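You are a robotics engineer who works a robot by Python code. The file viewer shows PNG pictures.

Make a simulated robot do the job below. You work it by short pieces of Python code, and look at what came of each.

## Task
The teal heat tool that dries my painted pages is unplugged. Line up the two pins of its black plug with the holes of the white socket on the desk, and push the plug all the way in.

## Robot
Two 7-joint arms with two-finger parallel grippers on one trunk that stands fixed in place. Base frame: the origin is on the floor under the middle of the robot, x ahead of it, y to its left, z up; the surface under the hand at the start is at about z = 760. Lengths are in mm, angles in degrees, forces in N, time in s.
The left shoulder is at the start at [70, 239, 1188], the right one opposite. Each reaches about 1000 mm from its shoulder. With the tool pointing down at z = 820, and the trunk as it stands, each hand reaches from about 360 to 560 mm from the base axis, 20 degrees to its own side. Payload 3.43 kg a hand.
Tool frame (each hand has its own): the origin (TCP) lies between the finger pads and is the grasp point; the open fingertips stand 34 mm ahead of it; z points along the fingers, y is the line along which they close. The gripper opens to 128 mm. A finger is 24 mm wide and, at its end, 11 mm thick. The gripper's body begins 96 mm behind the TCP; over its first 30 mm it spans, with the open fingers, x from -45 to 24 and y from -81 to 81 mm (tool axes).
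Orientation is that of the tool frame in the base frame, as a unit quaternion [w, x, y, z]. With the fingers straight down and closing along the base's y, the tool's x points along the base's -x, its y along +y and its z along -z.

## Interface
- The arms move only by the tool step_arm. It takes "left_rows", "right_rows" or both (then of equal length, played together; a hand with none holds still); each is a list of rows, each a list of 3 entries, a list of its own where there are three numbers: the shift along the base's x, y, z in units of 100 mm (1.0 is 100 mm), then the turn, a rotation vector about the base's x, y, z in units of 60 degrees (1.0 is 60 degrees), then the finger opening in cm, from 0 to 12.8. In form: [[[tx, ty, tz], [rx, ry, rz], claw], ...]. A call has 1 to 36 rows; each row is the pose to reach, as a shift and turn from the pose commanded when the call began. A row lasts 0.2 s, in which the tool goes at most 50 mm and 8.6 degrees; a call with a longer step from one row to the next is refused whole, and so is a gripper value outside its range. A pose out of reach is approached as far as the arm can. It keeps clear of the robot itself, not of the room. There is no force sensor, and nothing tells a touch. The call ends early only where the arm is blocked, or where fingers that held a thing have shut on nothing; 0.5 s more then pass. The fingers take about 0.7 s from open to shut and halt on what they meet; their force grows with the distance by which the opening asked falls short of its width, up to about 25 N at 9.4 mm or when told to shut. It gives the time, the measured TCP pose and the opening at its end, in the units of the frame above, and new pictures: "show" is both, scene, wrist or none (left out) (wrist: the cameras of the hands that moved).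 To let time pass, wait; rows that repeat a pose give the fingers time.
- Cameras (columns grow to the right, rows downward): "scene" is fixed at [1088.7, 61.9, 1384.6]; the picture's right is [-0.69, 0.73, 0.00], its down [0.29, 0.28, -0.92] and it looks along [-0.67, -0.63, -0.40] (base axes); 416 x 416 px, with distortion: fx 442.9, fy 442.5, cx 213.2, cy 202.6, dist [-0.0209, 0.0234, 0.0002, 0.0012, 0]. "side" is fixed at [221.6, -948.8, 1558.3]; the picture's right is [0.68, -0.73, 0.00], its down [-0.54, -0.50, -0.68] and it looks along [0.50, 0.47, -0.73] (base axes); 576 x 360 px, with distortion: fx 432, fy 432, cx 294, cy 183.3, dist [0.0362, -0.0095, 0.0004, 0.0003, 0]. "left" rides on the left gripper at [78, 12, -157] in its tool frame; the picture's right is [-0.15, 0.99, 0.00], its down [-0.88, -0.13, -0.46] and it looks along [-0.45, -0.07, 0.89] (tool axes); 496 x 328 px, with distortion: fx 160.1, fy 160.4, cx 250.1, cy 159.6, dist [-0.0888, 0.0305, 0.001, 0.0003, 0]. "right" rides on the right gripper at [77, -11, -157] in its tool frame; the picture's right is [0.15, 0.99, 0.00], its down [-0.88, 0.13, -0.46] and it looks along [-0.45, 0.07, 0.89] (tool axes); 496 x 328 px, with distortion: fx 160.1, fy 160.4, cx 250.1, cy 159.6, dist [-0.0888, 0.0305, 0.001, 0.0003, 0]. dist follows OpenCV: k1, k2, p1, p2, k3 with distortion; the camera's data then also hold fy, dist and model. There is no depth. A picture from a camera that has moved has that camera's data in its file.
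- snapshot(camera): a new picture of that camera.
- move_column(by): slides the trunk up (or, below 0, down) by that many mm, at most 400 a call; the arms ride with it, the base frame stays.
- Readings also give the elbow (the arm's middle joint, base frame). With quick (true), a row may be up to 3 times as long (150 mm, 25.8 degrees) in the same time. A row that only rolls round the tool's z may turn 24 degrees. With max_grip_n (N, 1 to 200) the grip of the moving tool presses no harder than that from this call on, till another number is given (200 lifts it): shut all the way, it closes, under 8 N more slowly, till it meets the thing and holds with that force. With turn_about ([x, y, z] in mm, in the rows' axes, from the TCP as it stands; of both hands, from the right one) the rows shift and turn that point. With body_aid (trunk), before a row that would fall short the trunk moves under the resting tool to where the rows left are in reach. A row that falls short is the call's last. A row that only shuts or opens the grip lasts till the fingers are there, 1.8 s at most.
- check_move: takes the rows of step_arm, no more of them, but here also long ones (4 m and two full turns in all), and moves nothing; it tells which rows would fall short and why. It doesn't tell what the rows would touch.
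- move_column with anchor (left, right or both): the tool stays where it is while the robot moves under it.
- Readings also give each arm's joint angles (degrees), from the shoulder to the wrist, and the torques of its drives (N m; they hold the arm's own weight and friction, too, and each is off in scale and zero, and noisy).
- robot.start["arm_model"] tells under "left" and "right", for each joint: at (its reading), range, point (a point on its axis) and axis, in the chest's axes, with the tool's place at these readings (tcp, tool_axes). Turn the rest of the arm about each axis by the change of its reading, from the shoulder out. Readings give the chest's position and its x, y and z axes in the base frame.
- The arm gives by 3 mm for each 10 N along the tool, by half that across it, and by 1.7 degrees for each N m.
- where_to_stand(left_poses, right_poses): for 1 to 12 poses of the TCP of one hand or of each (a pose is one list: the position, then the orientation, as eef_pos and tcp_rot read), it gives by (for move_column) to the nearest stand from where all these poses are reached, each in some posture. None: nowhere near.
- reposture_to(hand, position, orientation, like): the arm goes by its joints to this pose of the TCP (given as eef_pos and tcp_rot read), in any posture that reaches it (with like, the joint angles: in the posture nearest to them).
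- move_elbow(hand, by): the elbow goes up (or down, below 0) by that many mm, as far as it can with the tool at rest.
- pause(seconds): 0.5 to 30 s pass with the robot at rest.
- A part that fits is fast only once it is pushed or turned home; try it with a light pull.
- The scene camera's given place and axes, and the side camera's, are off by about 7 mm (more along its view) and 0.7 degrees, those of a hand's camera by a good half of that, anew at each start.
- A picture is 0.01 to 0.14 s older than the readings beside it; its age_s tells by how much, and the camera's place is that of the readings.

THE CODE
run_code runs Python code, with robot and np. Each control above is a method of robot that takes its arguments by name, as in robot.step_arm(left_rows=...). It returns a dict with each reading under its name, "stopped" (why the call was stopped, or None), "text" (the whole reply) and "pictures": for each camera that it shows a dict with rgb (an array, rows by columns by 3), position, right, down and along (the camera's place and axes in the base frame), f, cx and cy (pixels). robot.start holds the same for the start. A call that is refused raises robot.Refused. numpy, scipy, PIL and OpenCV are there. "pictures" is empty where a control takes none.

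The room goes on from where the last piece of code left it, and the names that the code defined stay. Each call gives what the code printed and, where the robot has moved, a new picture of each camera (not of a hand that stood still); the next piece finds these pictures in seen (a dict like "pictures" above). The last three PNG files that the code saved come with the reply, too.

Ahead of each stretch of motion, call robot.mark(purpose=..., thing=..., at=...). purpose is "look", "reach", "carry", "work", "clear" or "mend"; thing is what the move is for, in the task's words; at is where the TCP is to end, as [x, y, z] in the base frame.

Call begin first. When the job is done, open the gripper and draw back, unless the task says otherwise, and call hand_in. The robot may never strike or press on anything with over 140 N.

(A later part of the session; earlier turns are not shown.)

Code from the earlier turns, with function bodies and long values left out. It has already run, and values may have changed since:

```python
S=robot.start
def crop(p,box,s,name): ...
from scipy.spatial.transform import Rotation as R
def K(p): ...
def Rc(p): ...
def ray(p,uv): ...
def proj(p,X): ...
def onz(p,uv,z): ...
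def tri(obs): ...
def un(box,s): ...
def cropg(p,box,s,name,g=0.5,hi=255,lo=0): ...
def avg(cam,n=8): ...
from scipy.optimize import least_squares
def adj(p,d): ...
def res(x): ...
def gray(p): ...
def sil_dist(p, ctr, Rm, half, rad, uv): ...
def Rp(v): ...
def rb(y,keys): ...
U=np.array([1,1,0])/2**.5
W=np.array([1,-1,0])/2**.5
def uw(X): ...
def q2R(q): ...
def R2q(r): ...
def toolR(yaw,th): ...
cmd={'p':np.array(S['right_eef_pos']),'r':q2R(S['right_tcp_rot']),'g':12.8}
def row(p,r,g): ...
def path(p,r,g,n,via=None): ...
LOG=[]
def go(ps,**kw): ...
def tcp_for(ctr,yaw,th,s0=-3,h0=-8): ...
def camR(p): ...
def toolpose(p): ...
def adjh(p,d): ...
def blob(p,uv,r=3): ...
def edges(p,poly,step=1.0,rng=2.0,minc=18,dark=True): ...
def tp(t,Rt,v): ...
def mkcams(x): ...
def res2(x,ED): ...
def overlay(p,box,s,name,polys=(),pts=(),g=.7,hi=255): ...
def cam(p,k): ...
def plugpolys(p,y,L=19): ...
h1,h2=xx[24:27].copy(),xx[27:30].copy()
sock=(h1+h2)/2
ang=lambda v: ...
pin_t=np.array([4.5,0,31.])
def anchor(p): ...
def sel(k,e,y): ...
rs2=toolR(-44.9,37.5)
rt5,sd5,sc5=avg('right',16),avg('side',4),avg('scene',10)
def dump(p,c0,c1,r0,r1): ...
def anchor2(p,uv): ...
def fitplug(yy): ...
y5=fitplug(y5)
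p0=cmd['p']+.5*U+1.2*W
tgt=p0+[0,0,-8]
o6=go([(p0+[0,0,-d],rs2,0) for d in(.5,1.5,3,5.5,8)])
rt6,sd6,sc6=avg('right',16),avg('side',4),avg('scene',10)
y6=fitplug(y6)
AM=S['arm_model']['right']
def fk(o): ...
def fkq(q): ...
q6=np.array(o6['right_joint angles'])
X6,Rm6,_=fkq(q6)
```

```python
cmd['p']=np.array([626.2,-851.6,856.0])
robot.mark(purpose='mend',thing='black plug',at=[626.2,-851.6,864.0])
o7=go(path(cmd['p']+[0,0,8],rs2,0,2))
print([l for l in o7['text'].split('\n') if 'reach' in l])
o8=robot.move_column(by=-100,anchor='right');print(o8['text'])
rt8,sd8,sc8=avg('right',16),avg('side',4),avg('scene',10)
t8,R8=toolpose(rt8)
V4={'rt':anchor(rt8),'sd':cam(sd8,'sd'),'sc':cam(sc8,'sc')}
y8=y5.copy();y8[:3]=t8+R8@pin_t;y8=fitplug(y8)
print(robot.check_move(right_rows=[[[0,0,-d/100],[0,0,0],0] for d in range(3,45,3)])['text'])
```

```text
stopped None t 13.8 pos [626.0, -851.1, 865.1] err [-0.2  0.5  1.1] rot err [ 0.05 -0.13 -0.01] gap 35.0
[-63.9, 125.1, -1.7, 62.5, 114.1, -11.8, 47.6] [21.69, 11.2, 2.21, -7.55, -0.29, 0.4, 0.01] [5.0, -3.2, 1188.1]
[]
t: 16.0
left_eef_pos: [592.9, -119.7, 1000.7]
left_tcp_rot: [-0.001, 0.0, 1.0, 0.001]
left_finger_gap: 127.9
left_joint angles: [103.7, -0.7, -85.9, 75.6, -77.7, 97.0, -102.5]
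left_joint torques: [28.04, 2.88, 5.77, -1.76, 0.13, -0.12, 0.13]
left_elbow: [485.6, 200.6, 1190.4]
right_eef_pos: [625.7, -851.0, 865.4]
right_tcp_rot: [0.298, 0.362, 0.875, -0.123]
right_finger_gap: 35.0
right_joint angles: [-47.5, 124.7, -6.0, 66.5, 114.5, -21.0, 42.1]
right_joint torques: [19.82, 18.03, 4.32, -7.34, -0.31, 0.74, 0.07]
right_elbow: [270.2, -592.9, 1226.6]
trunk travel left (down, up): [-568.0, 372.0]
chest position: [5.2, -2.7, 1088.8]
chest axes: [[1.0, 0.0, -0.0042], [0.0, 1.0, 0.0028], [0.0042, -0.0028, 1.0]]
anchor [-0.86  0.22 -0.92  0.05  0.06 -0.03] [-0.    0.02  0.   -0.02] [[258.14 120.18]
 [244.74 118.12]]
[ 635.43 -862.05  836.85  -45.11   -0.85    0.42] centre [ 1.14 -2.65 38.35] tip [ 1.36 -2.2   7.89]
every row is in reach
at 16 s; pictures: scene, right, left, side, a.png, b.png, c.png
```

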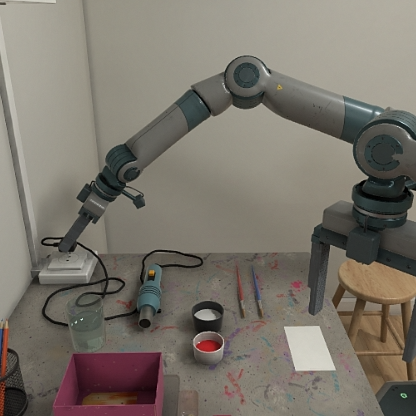

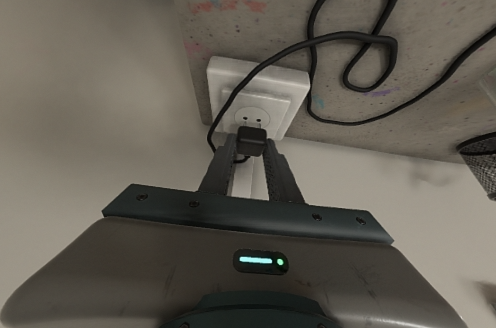

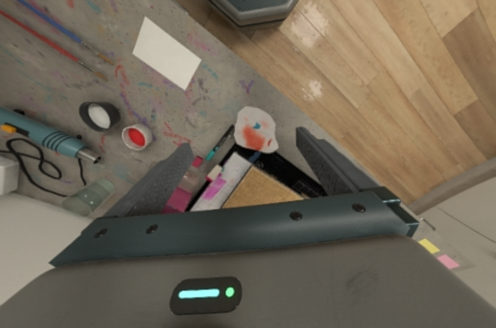

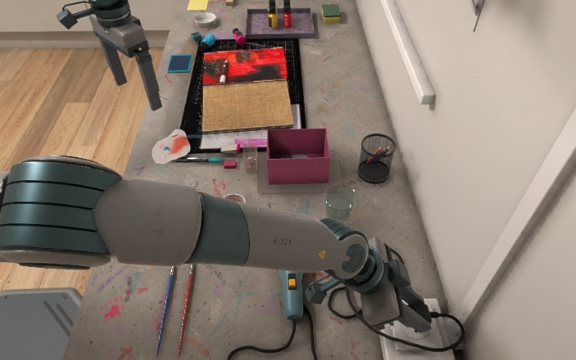

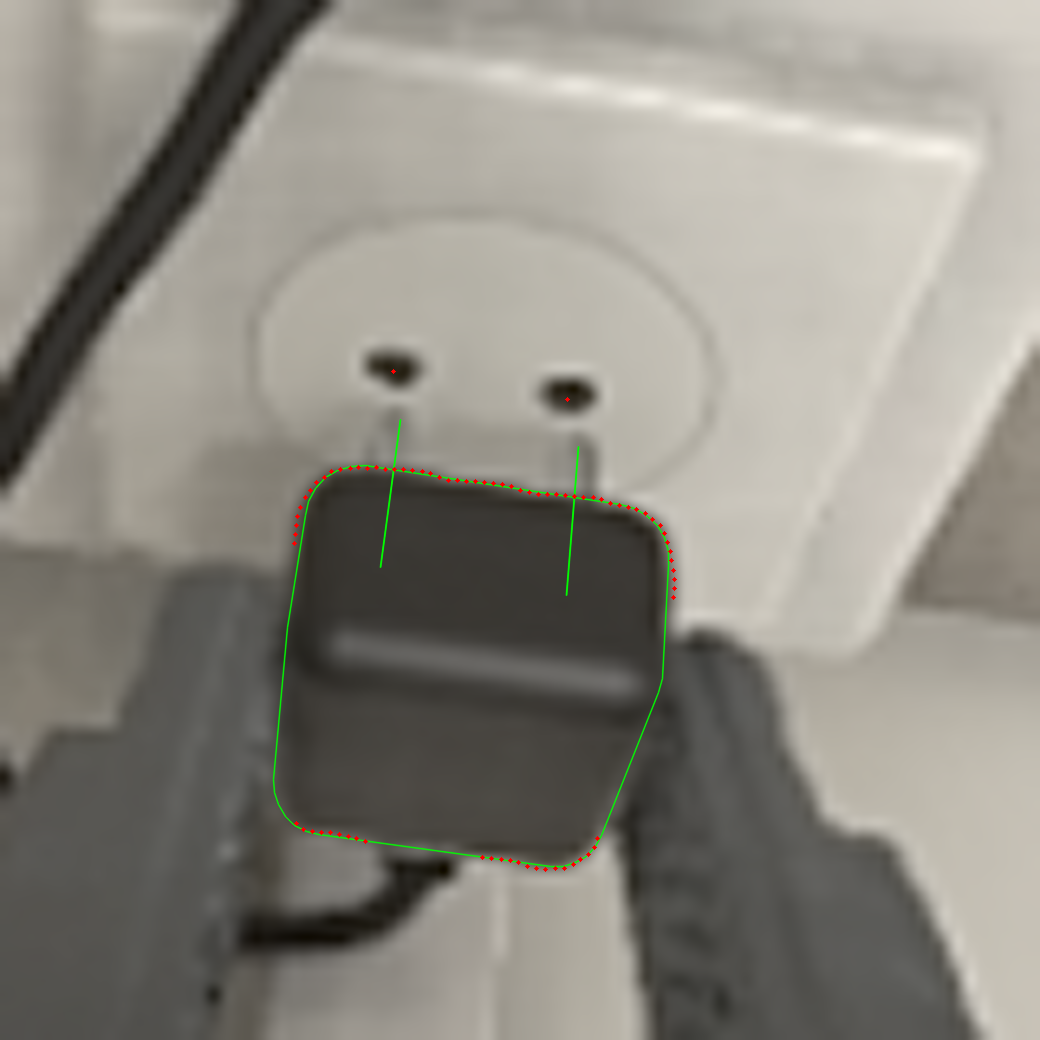

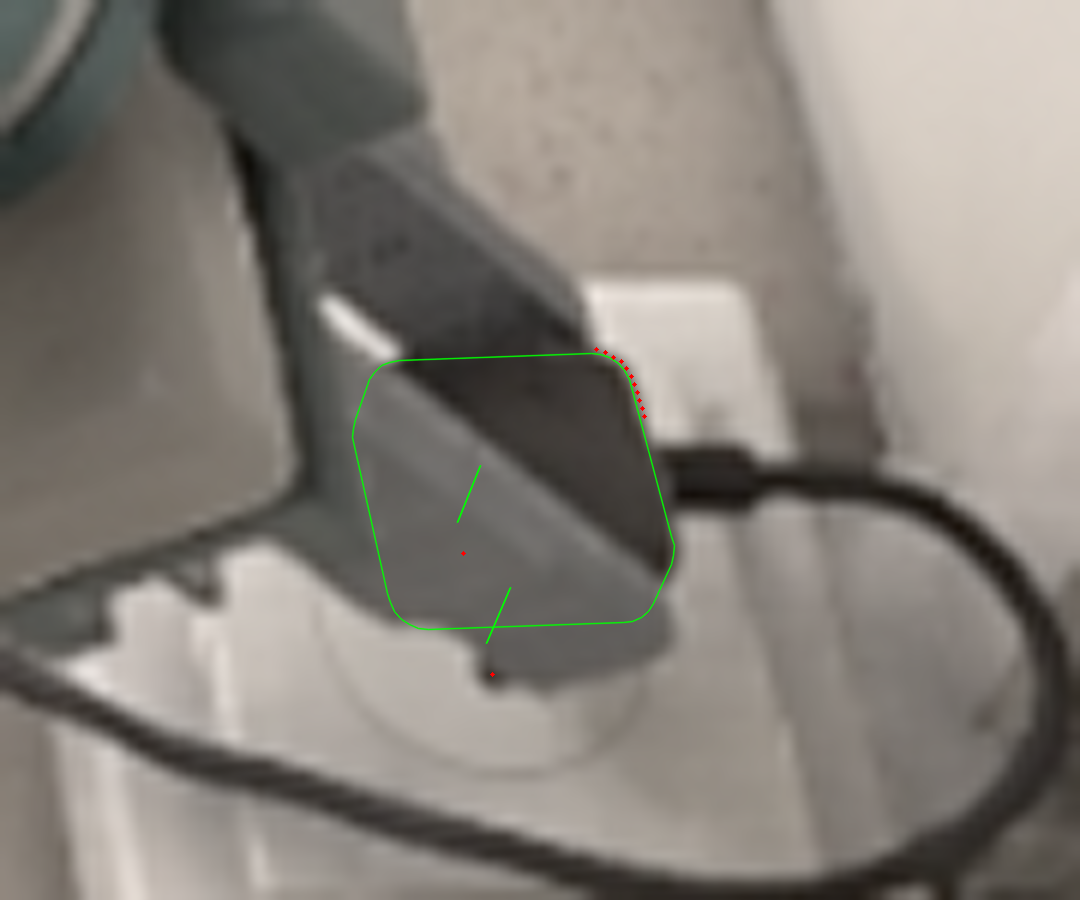

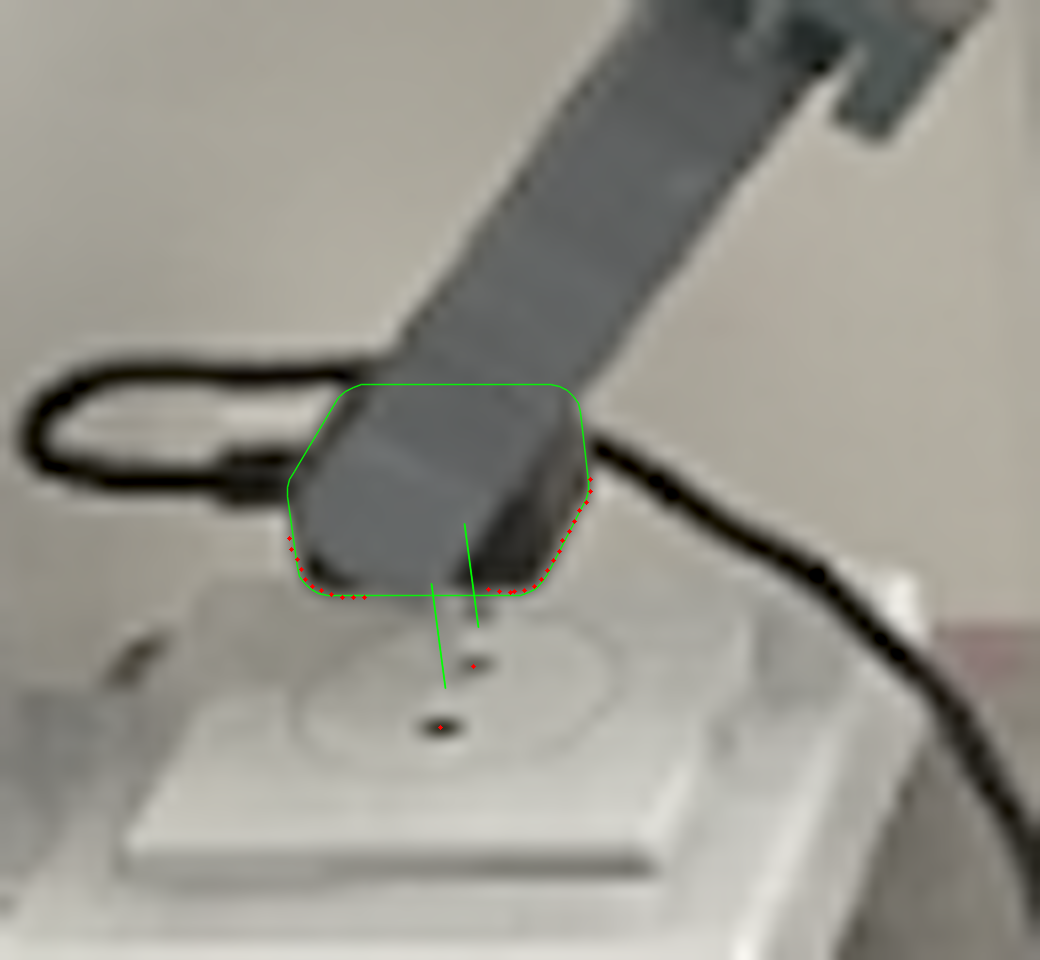

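```python
tgt=cmd['p']-1.1*U+2.0*W+[0,0,-6.3]
robot.mark(purpose='carry',thing='black plug',at=[float(v) for v in tgt])
o9=go(path(tgt,rs2,0,3));print([l for l in o9['text'].split('\n') if 'reach' in l])
rt9,sd9,sc9=avg('right',16),avg('side',4),avg('scene',10)
V4={'rt':cam(rt9,'rt'),'sd':cam(sd9,'sd'),'sc':cam(sc9,'sc')}
y9=y5.copy();y9[:3]=sock+[0,0,32];y9=fitplug(y9);print(proj(V4['rt'],[h1,h2]))
cropg(rt9,(235,105,275,135),28,'a.png',1,170,20);cropg(sc9,(52,238,82,266),34,'b.png',1,165,30)
dump(rt9,240,266,117,128);dump(sc9,61,73,251,263)
```

```text
stopped None t 17.0 pos [625.7, -853.2, 856.9] err [-1.14  0.59 -0.8 ] rot err [-0.05 -0.09 -0.04] gap 35.0
[-48.9, 124.3, -4.9, 65.6, 114.7, -21.0, 41.6] [19.46, 17.62, 4.59, -7.37, -0.18, 0.53, -0.01] [5.2, -2.7, 1088.7]
[]
[ 636.34 -864.96  830.47  -45.18   -0.59    0.53] centre [-0.28  0.06 31.97] tip [0.   0.37 1.51]
[[259.21 122.77]
 [245.48 120.6 ]]
    240 241 242 243 244 245 246 247 248 249 250 251 252 253 254 255 256 257 258 259 260 261 262 263 264 265
117 117 117 117 116 116 117 117 118 118 118 118 120 121 123 123 125 126 127 128 129 129 130 131 133 135 137
118 115 114 114 117 119 121 121 121 119 117 117 118 119 121 124 126 127 127 128 127 127 129 131 133 134 137
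119 112 112 115 116  75  42  79 118 120 117 115 118 119 119 122 125 126 126 125 125 126 129 131 133 134 136
120 111 111 113 103  24  16  17  42  99 115 113 116 118 119 121 122 124 126 125 126 128 130 130 131 133 135
121 108 107 108 107  64  65  49  46  96 113 112 114 117 119 120 121 125 115 103  91 101 114 133 130 131 134
122  91  89  87 100  80  64  82 107 114 111 110 112 115 115 116 116 118  68  31  24  15  46 130 130 130 132
123  82  81  82  88  82  65  80 106 108 106 106 107 109 107 108 106 106  77  67  54  37  64 129 128 128 130
124  75  77  81  84  84  68  80 100 103  99  98  99  99  97  98  97  99  92  86  69  74 115 127 125 127 129
125  79  75  75  75  80  67  85  99 100  99  98  94  95  95  96  95  97  86  82  70  77 119 123 123 125 128
126  42  32  32  30  34  32  42  53  62  82  92  95  98 100 100  99  99  87  83  71  79 123 123 124 125 128
127  20  20  22  22  21  22  21  23  23  27  28  30  37  49  60  80  95  88  87  75  85 128 125 127 127 129
     61  62  63  64  65  66  67  68  69  70  71  72
251  61  60  61  61  61  61  64  51  20  16  19  19
252  54  58  59  61  62  63  54  19  13  13  14  14
253  30  47  59  58  60  60  40  25  27  36  41  62
254  74  74  71  59  58  67  94  68  43  94 112 117
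255  74  73  73  83  79  68  98  76  37  84 115 115
256  76  83  81  82  79  69  93  70  30  65 111 117
257  90  89  83  83  81  78  90  82  86 110 119 119
258 101  98  93  90  87  87  89  97 118 118 120 121
259 112 107 104 100  92  94  90  94 120 119 123 125
260 125 122 124 122 117  66  21  48 118 125 128 130
261 130 130 127 125 125 118 121 138 132 130 133 134
262 122 129 131 131 135 139 138 135 130 124 125 126
at 17 s; pictures: scene, right, side, c.png, a.png, b.png
```

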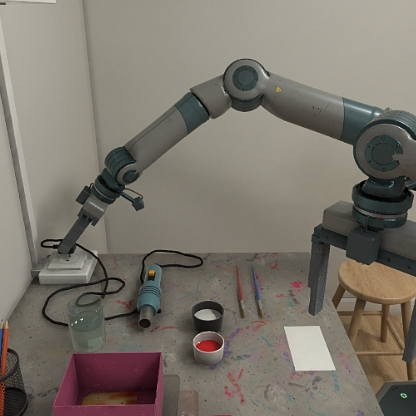

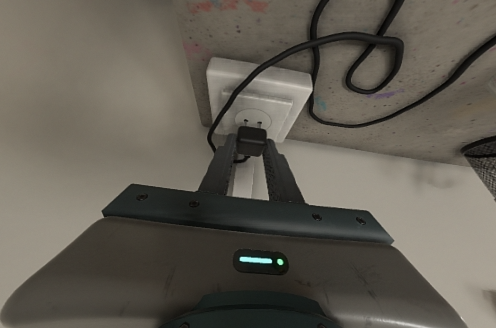

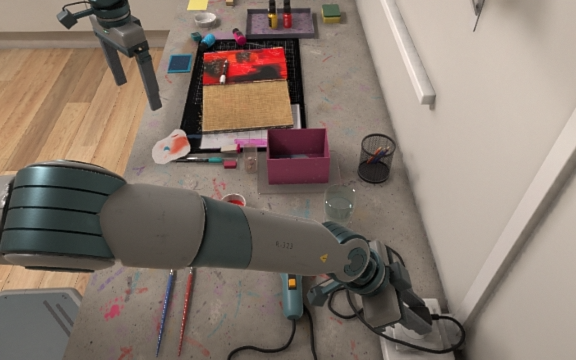

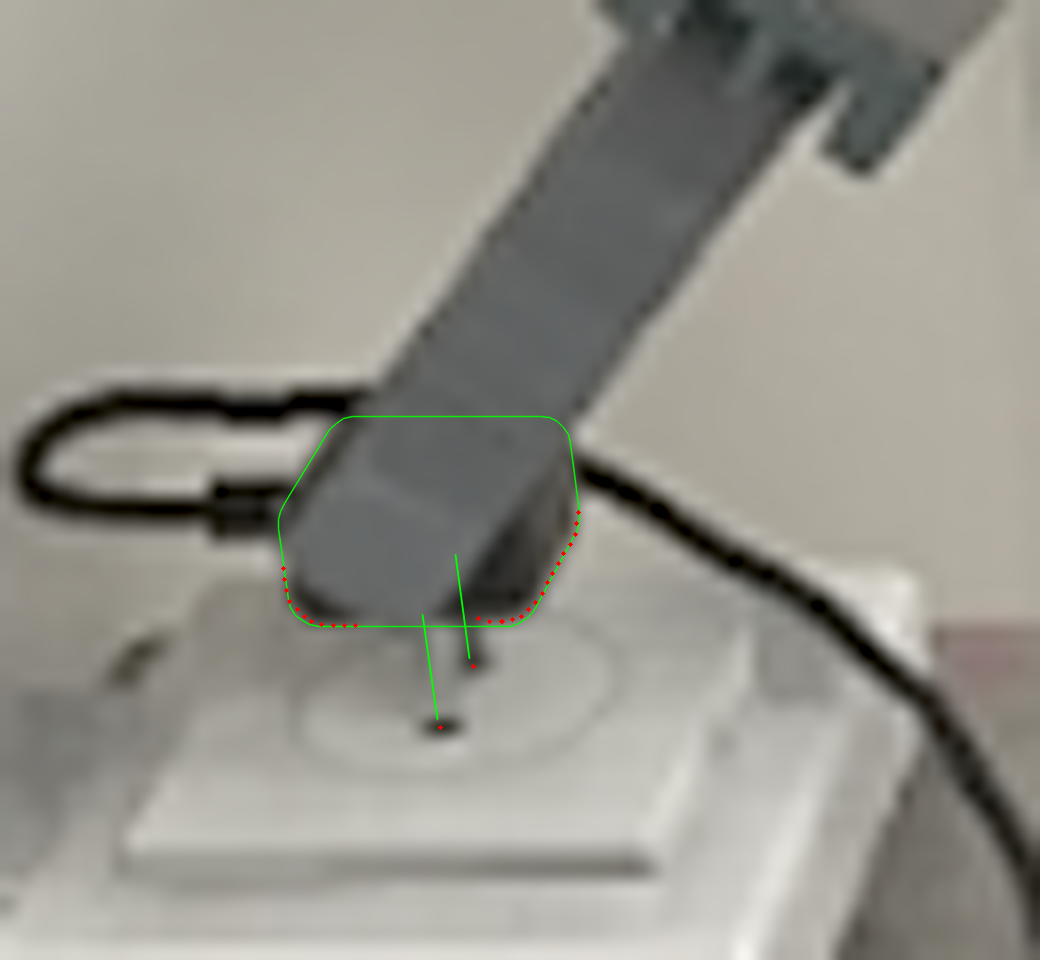

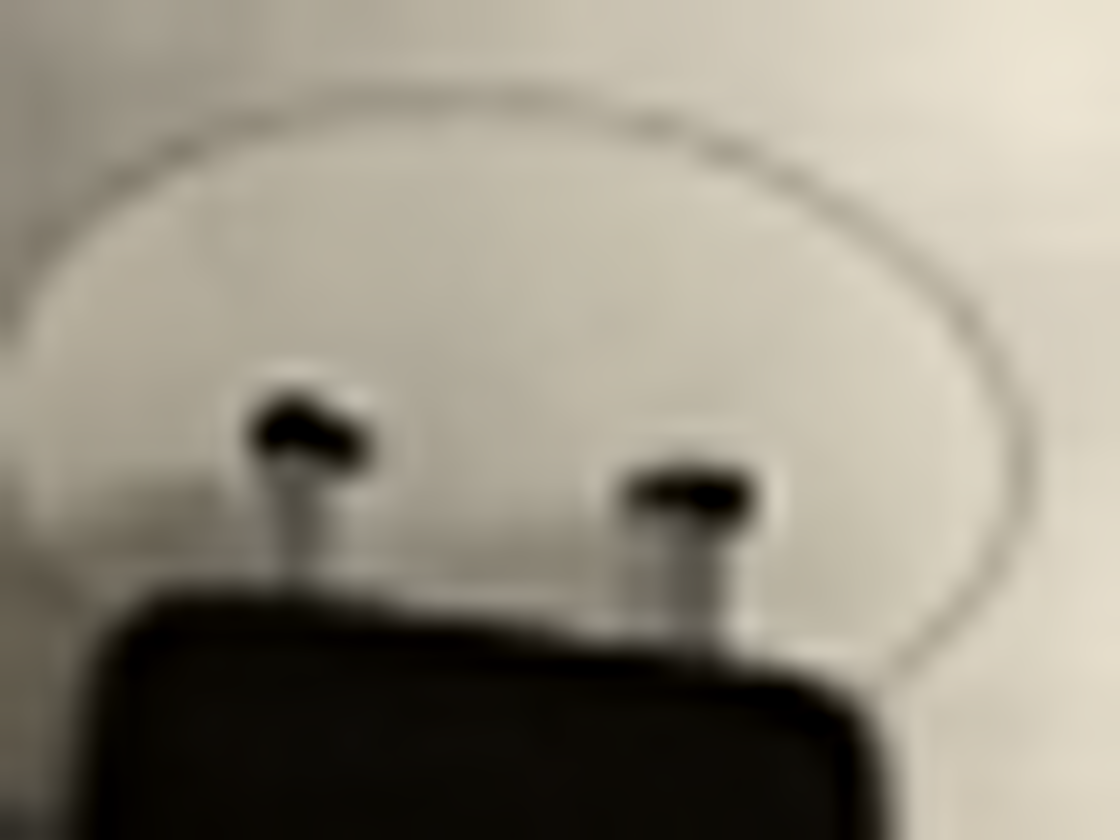

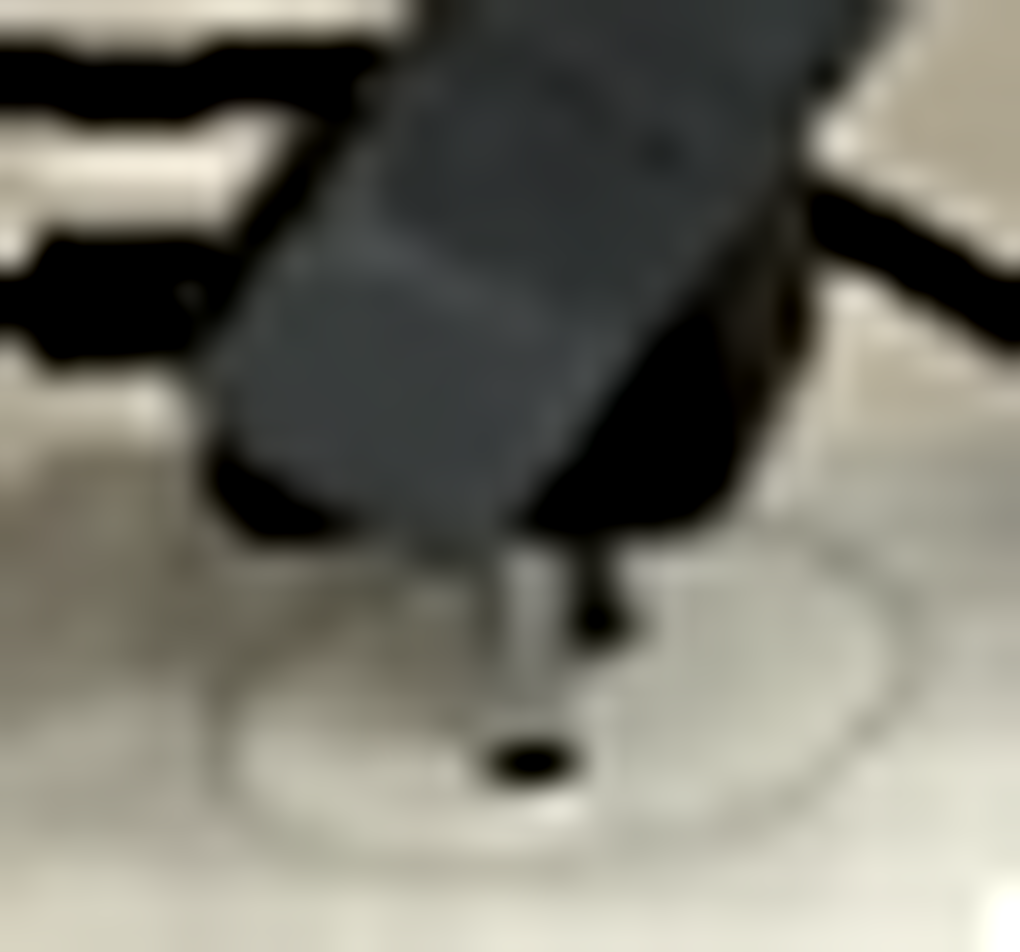

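```python
p0=cmd['p']+.35*U-.1*W
def force(o,ref):
    _,Jm=fk(o);dt=np.array(o['right_joint torques'])-ref['right_joint torques'];F=np.linalg.lstsq(Jm,dt,rcond=None)[0];print('force by hand (u,w,z)',uw(F));return F
def look(o,z):
    global V4
    print([l for l in o['text'].split('\n') if 'reach' in l or 'block' in l]);force(o,o9)
    r_,s_,c_=avg('right',12),avg('side',4),avg('scene',8)
    V4={'rt':cam(r_,'rt'),'sd':cam(s_,'sd'),'sc':cam(c_,'sc')}
    t,Rt=toolpose(r_);y_=y5.copy();y_[:3]=t+Rt@pin_t;print('by TCP',uw(y_[:3]-sock))
    try: y_=fitplug(y_)
    except Exception as e: print(e)
    cropg(r_,(220,105,290,170),15,'a.png',.8,180,0);cropg(c_,(45,235,90,275),24,'b.png',.8,175,0);return r_,s_,c_
tgt=p0+[0,0,-10]
robot.mark(purpose='work',thing='black plug',at=[float(v) for v in tgt])
o10=go([(p0+[0,0,-d],rs2,0) for d in(1,2.5,4.5,7,10)]);L10=look(o10,22)
```

```text
stopped None t 18.4 pos [627.3, -853.1, 851.1] err [0.29 0.37 3.4 ] rot err [-0.37 -0.47  0.04] gap 35.0
[-50.0, 124.5, -5.2, 65.8, 114.1, -19.2, 43.0] [16.33, 16.02, 2.98, -5.18, -0.05, -0.12, 0.07] [4.9, -2.3, 1088.8]
[]
force by hand (u,w,z) [-0.13 -0.99 -4.95]
by TCP [ 0.91 -0.94 24.77]
[ 636.92 -864.47  822.78  -45.28   -0.99    0.87] centre [ 0.48  0.12 24.29] tip [ 0.94  0.64 -6.16]
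at 18 s; pictures: scene, right, side, c.png, a.png, b.png
```

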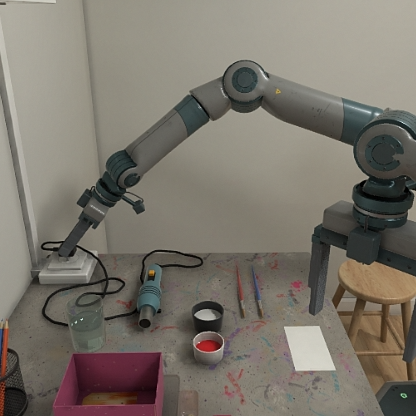

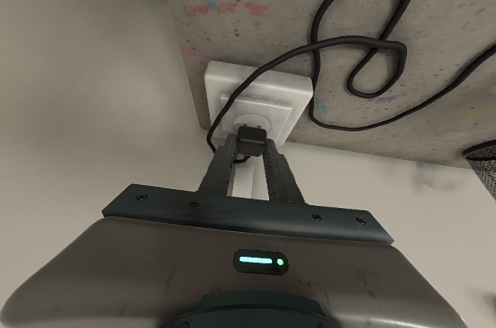

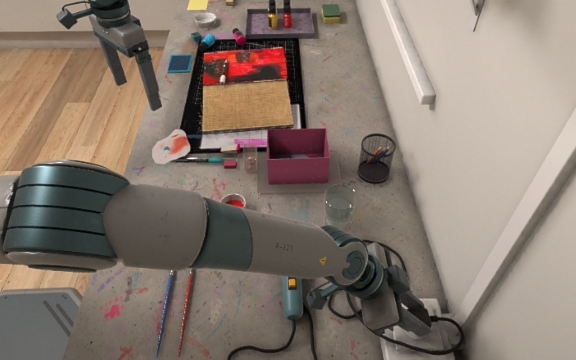

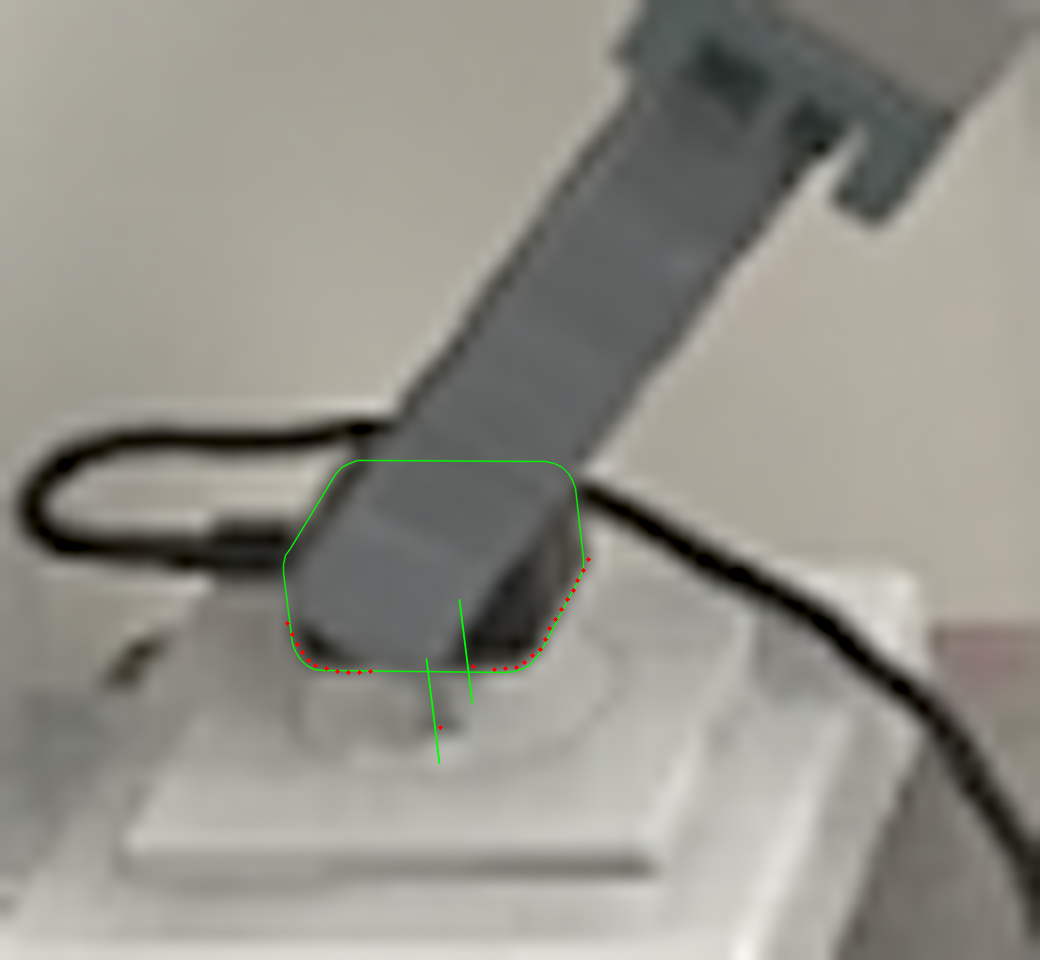

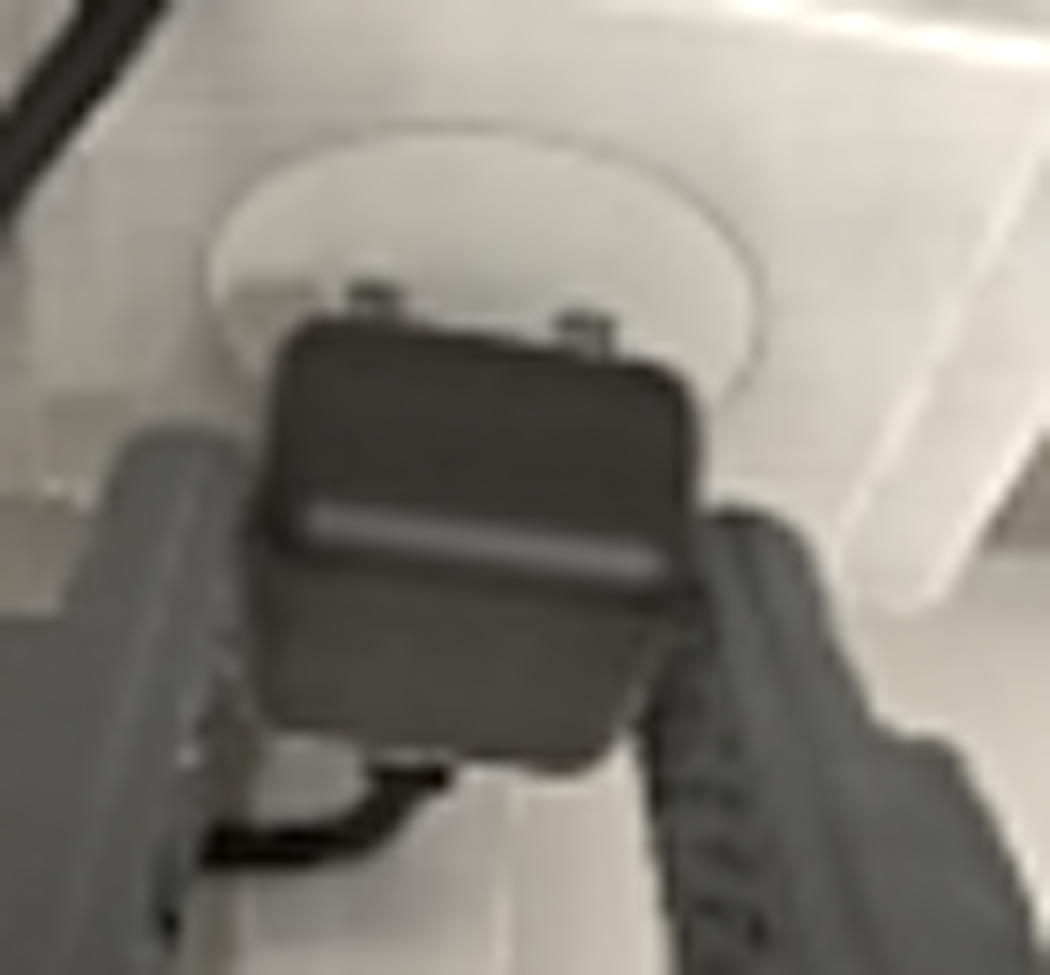

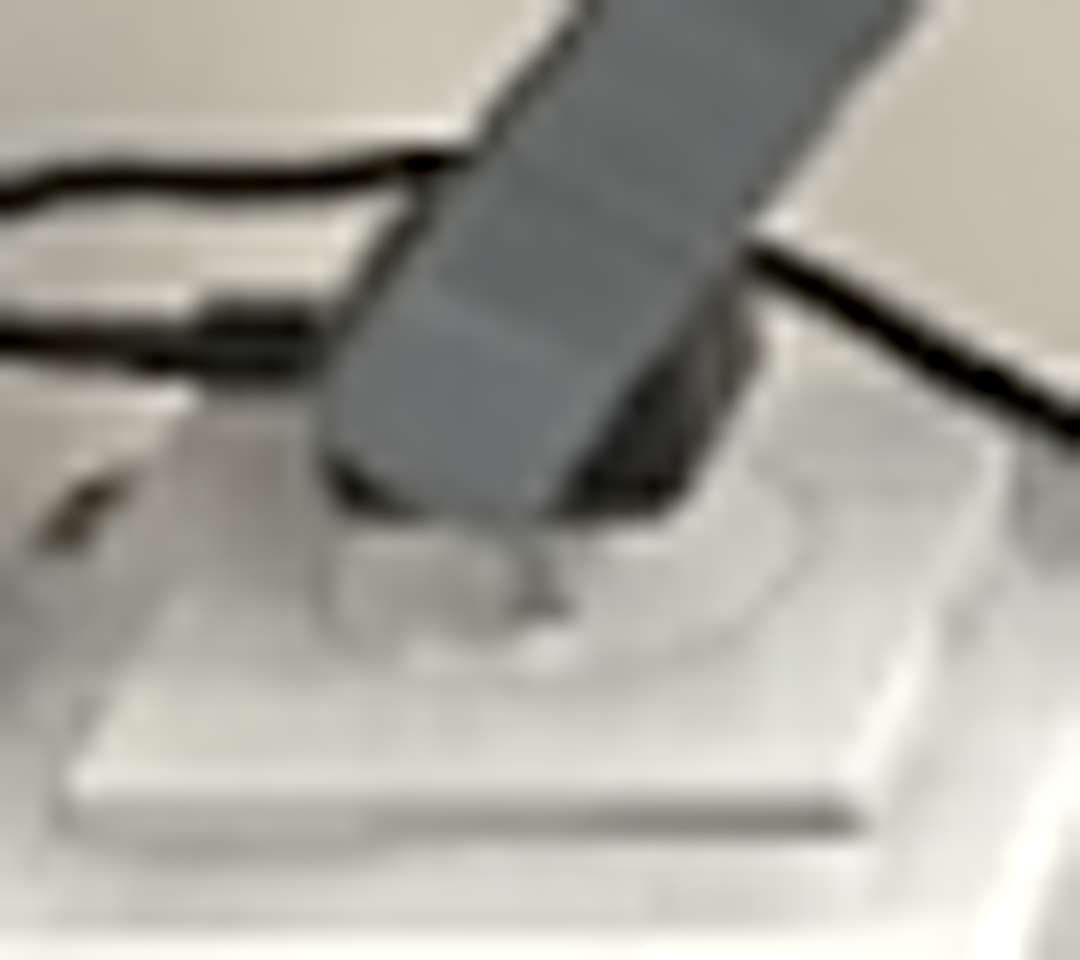

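```python
p1=cmd['p'].copy();tgt=p1+[0,0,-19]+.5*W
robot.mark(purpose='work',thing='black plug',at=[float(v) for v in tgt])
o11=go([(p1+(tgt-p1)*s,rs2,0) for s in(.12,.28,.44,.6,.76,.9,1)]);L11=look(o11,11)
```

```text
stopped None t 20.1 pos [627.2, -853.0, 840.5] err [-0.17  0.83 11.8 ] rot err [-0.65 -0.79  0.07] gap 35.0
[-52.5, 124.5, -4.4, 64.9, 113.8, -18.0, 43.8] [8.83, 10.25, 0.8, 0.09, 0.64, -0.8, 0.15] [1.0, 0.1, 1087.7]
[]
force by hand (u,w,z) [  0.08   0.54 -19.71]
by TCP [-0.04 -0.34 16.09]
[ 636.39 -865.21  814.24  -44.92   -0.91    0.49] centre [-0.41  0.27 15.74] tip [ -0.15   0.75 -14.71]
at 20 s; pictures: scene, right, side, c.png, a.png, b.png
```

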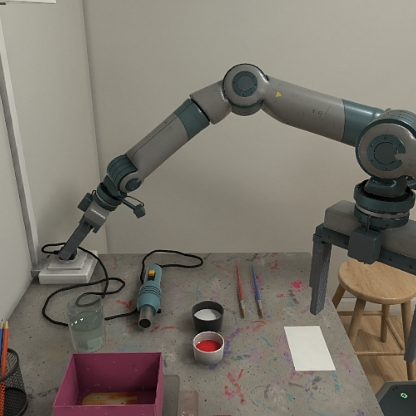

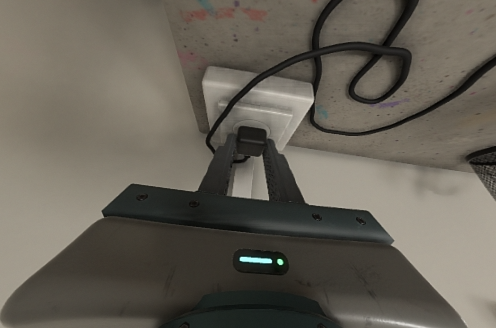

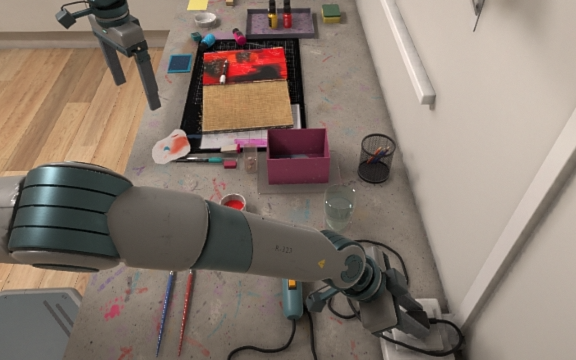

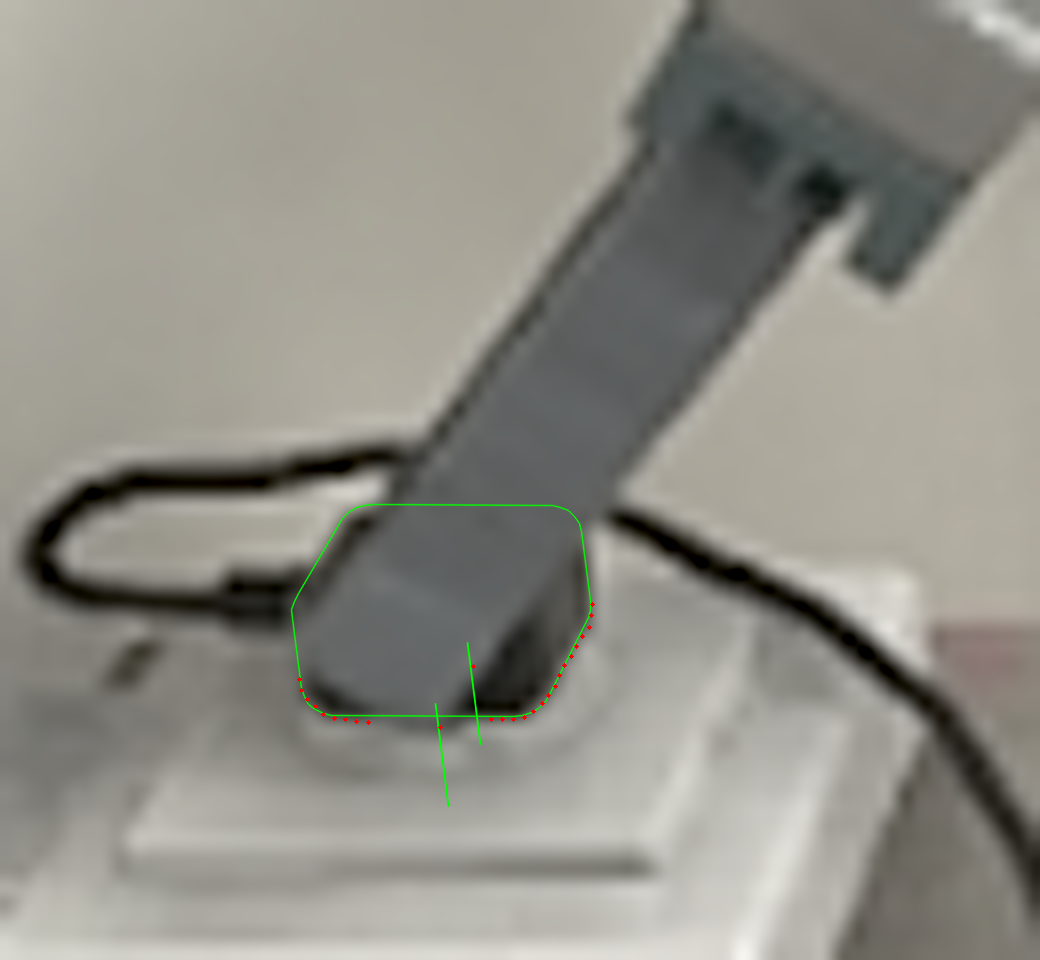

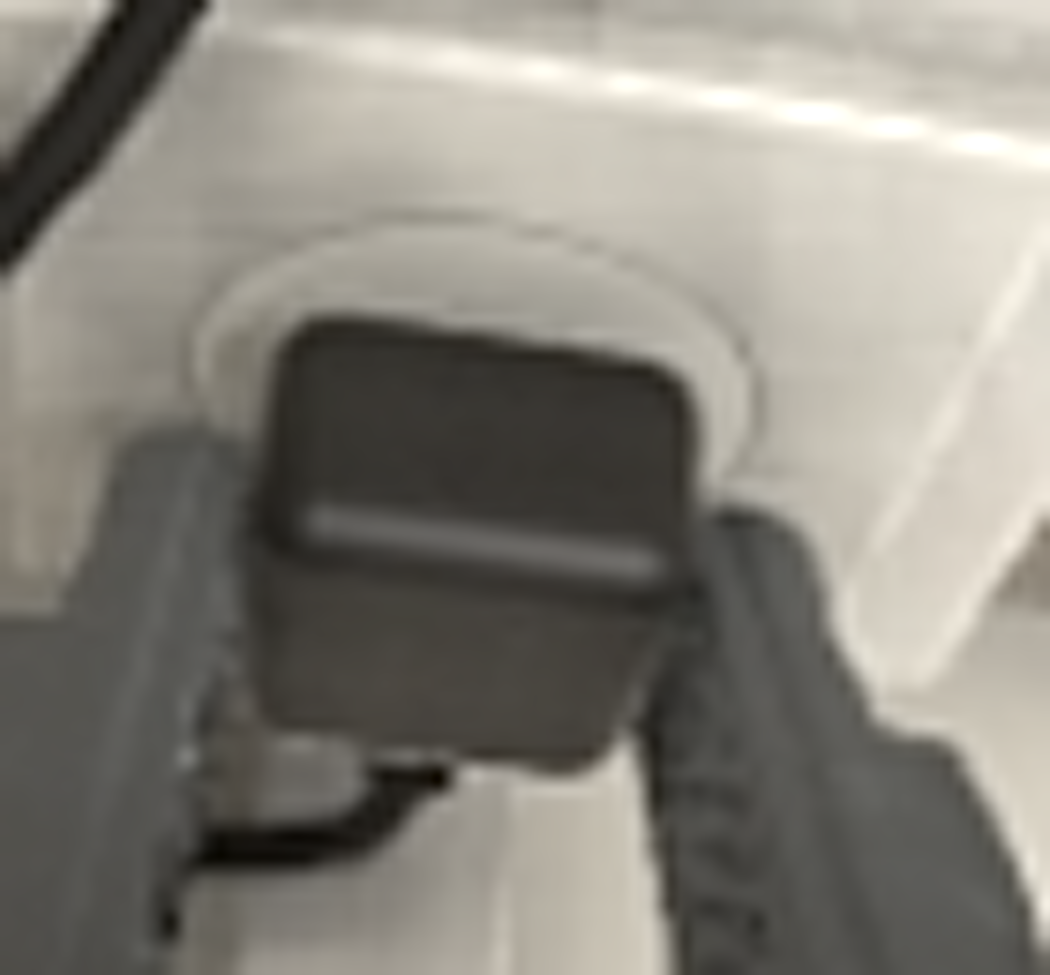

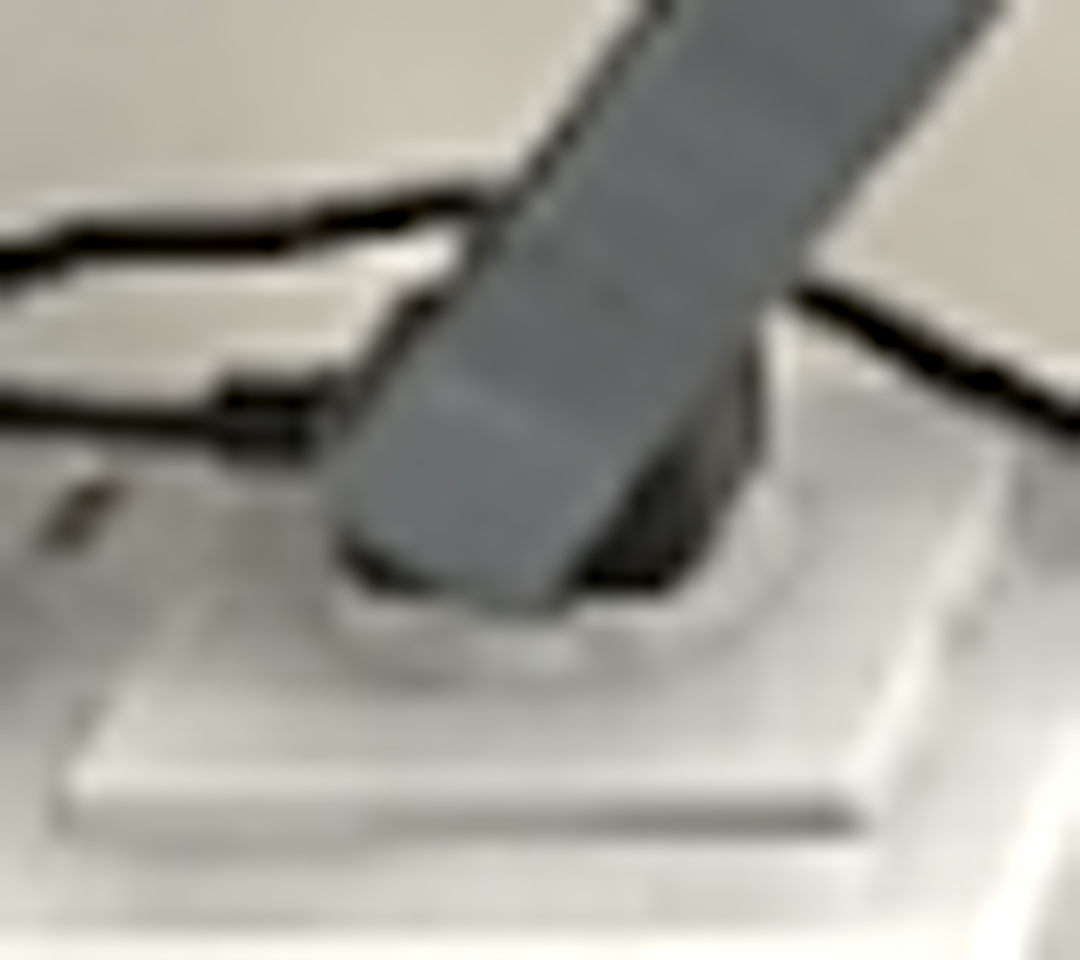

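```python
p1=cmd['p'].copy();tgt=p1+[0,0,-14]
rows=[(p1+(tgt-p1)*s,rs2,0) for s in(.18,.42,.66,.86,1)]
print(robot.check_move(right_rows=[row(*q) for q in rows])['text'])
robot.mark(purpose='work',thing='black plug',at=[627.2,-853.2,836.0])
o12=go(rows);L12=look(o12,11)
```

```text
every row is in reach
stopped None t 21.4 pos [626.5, -852.6, 832.4] err [-0.87  1.23 17.7 ] rot err [-0.86 -0.82 -0.09] gap 35.6
[-54.5, 124.7, -3.9, 64.2, 113.6, -16.8, 44.7] [3.62, 7.09, 1.19, 4.5, 1.11, -1.41, 0.0] [1.0, 0.6, 1089.2]
[]
force by hand (u,w,z) [  2.27   1.09 -30.44]
by TCP [-0.08 -0.49  7.61]
[ 636.53 -865.3   809.73  -44.65   -1.92    0.57] centre [-0.37  0.43 11.23] tip [ -0.06   1.45 -19.21]
at 21 s; pictures: scene, right, side, c.png, a.png, b.png
```

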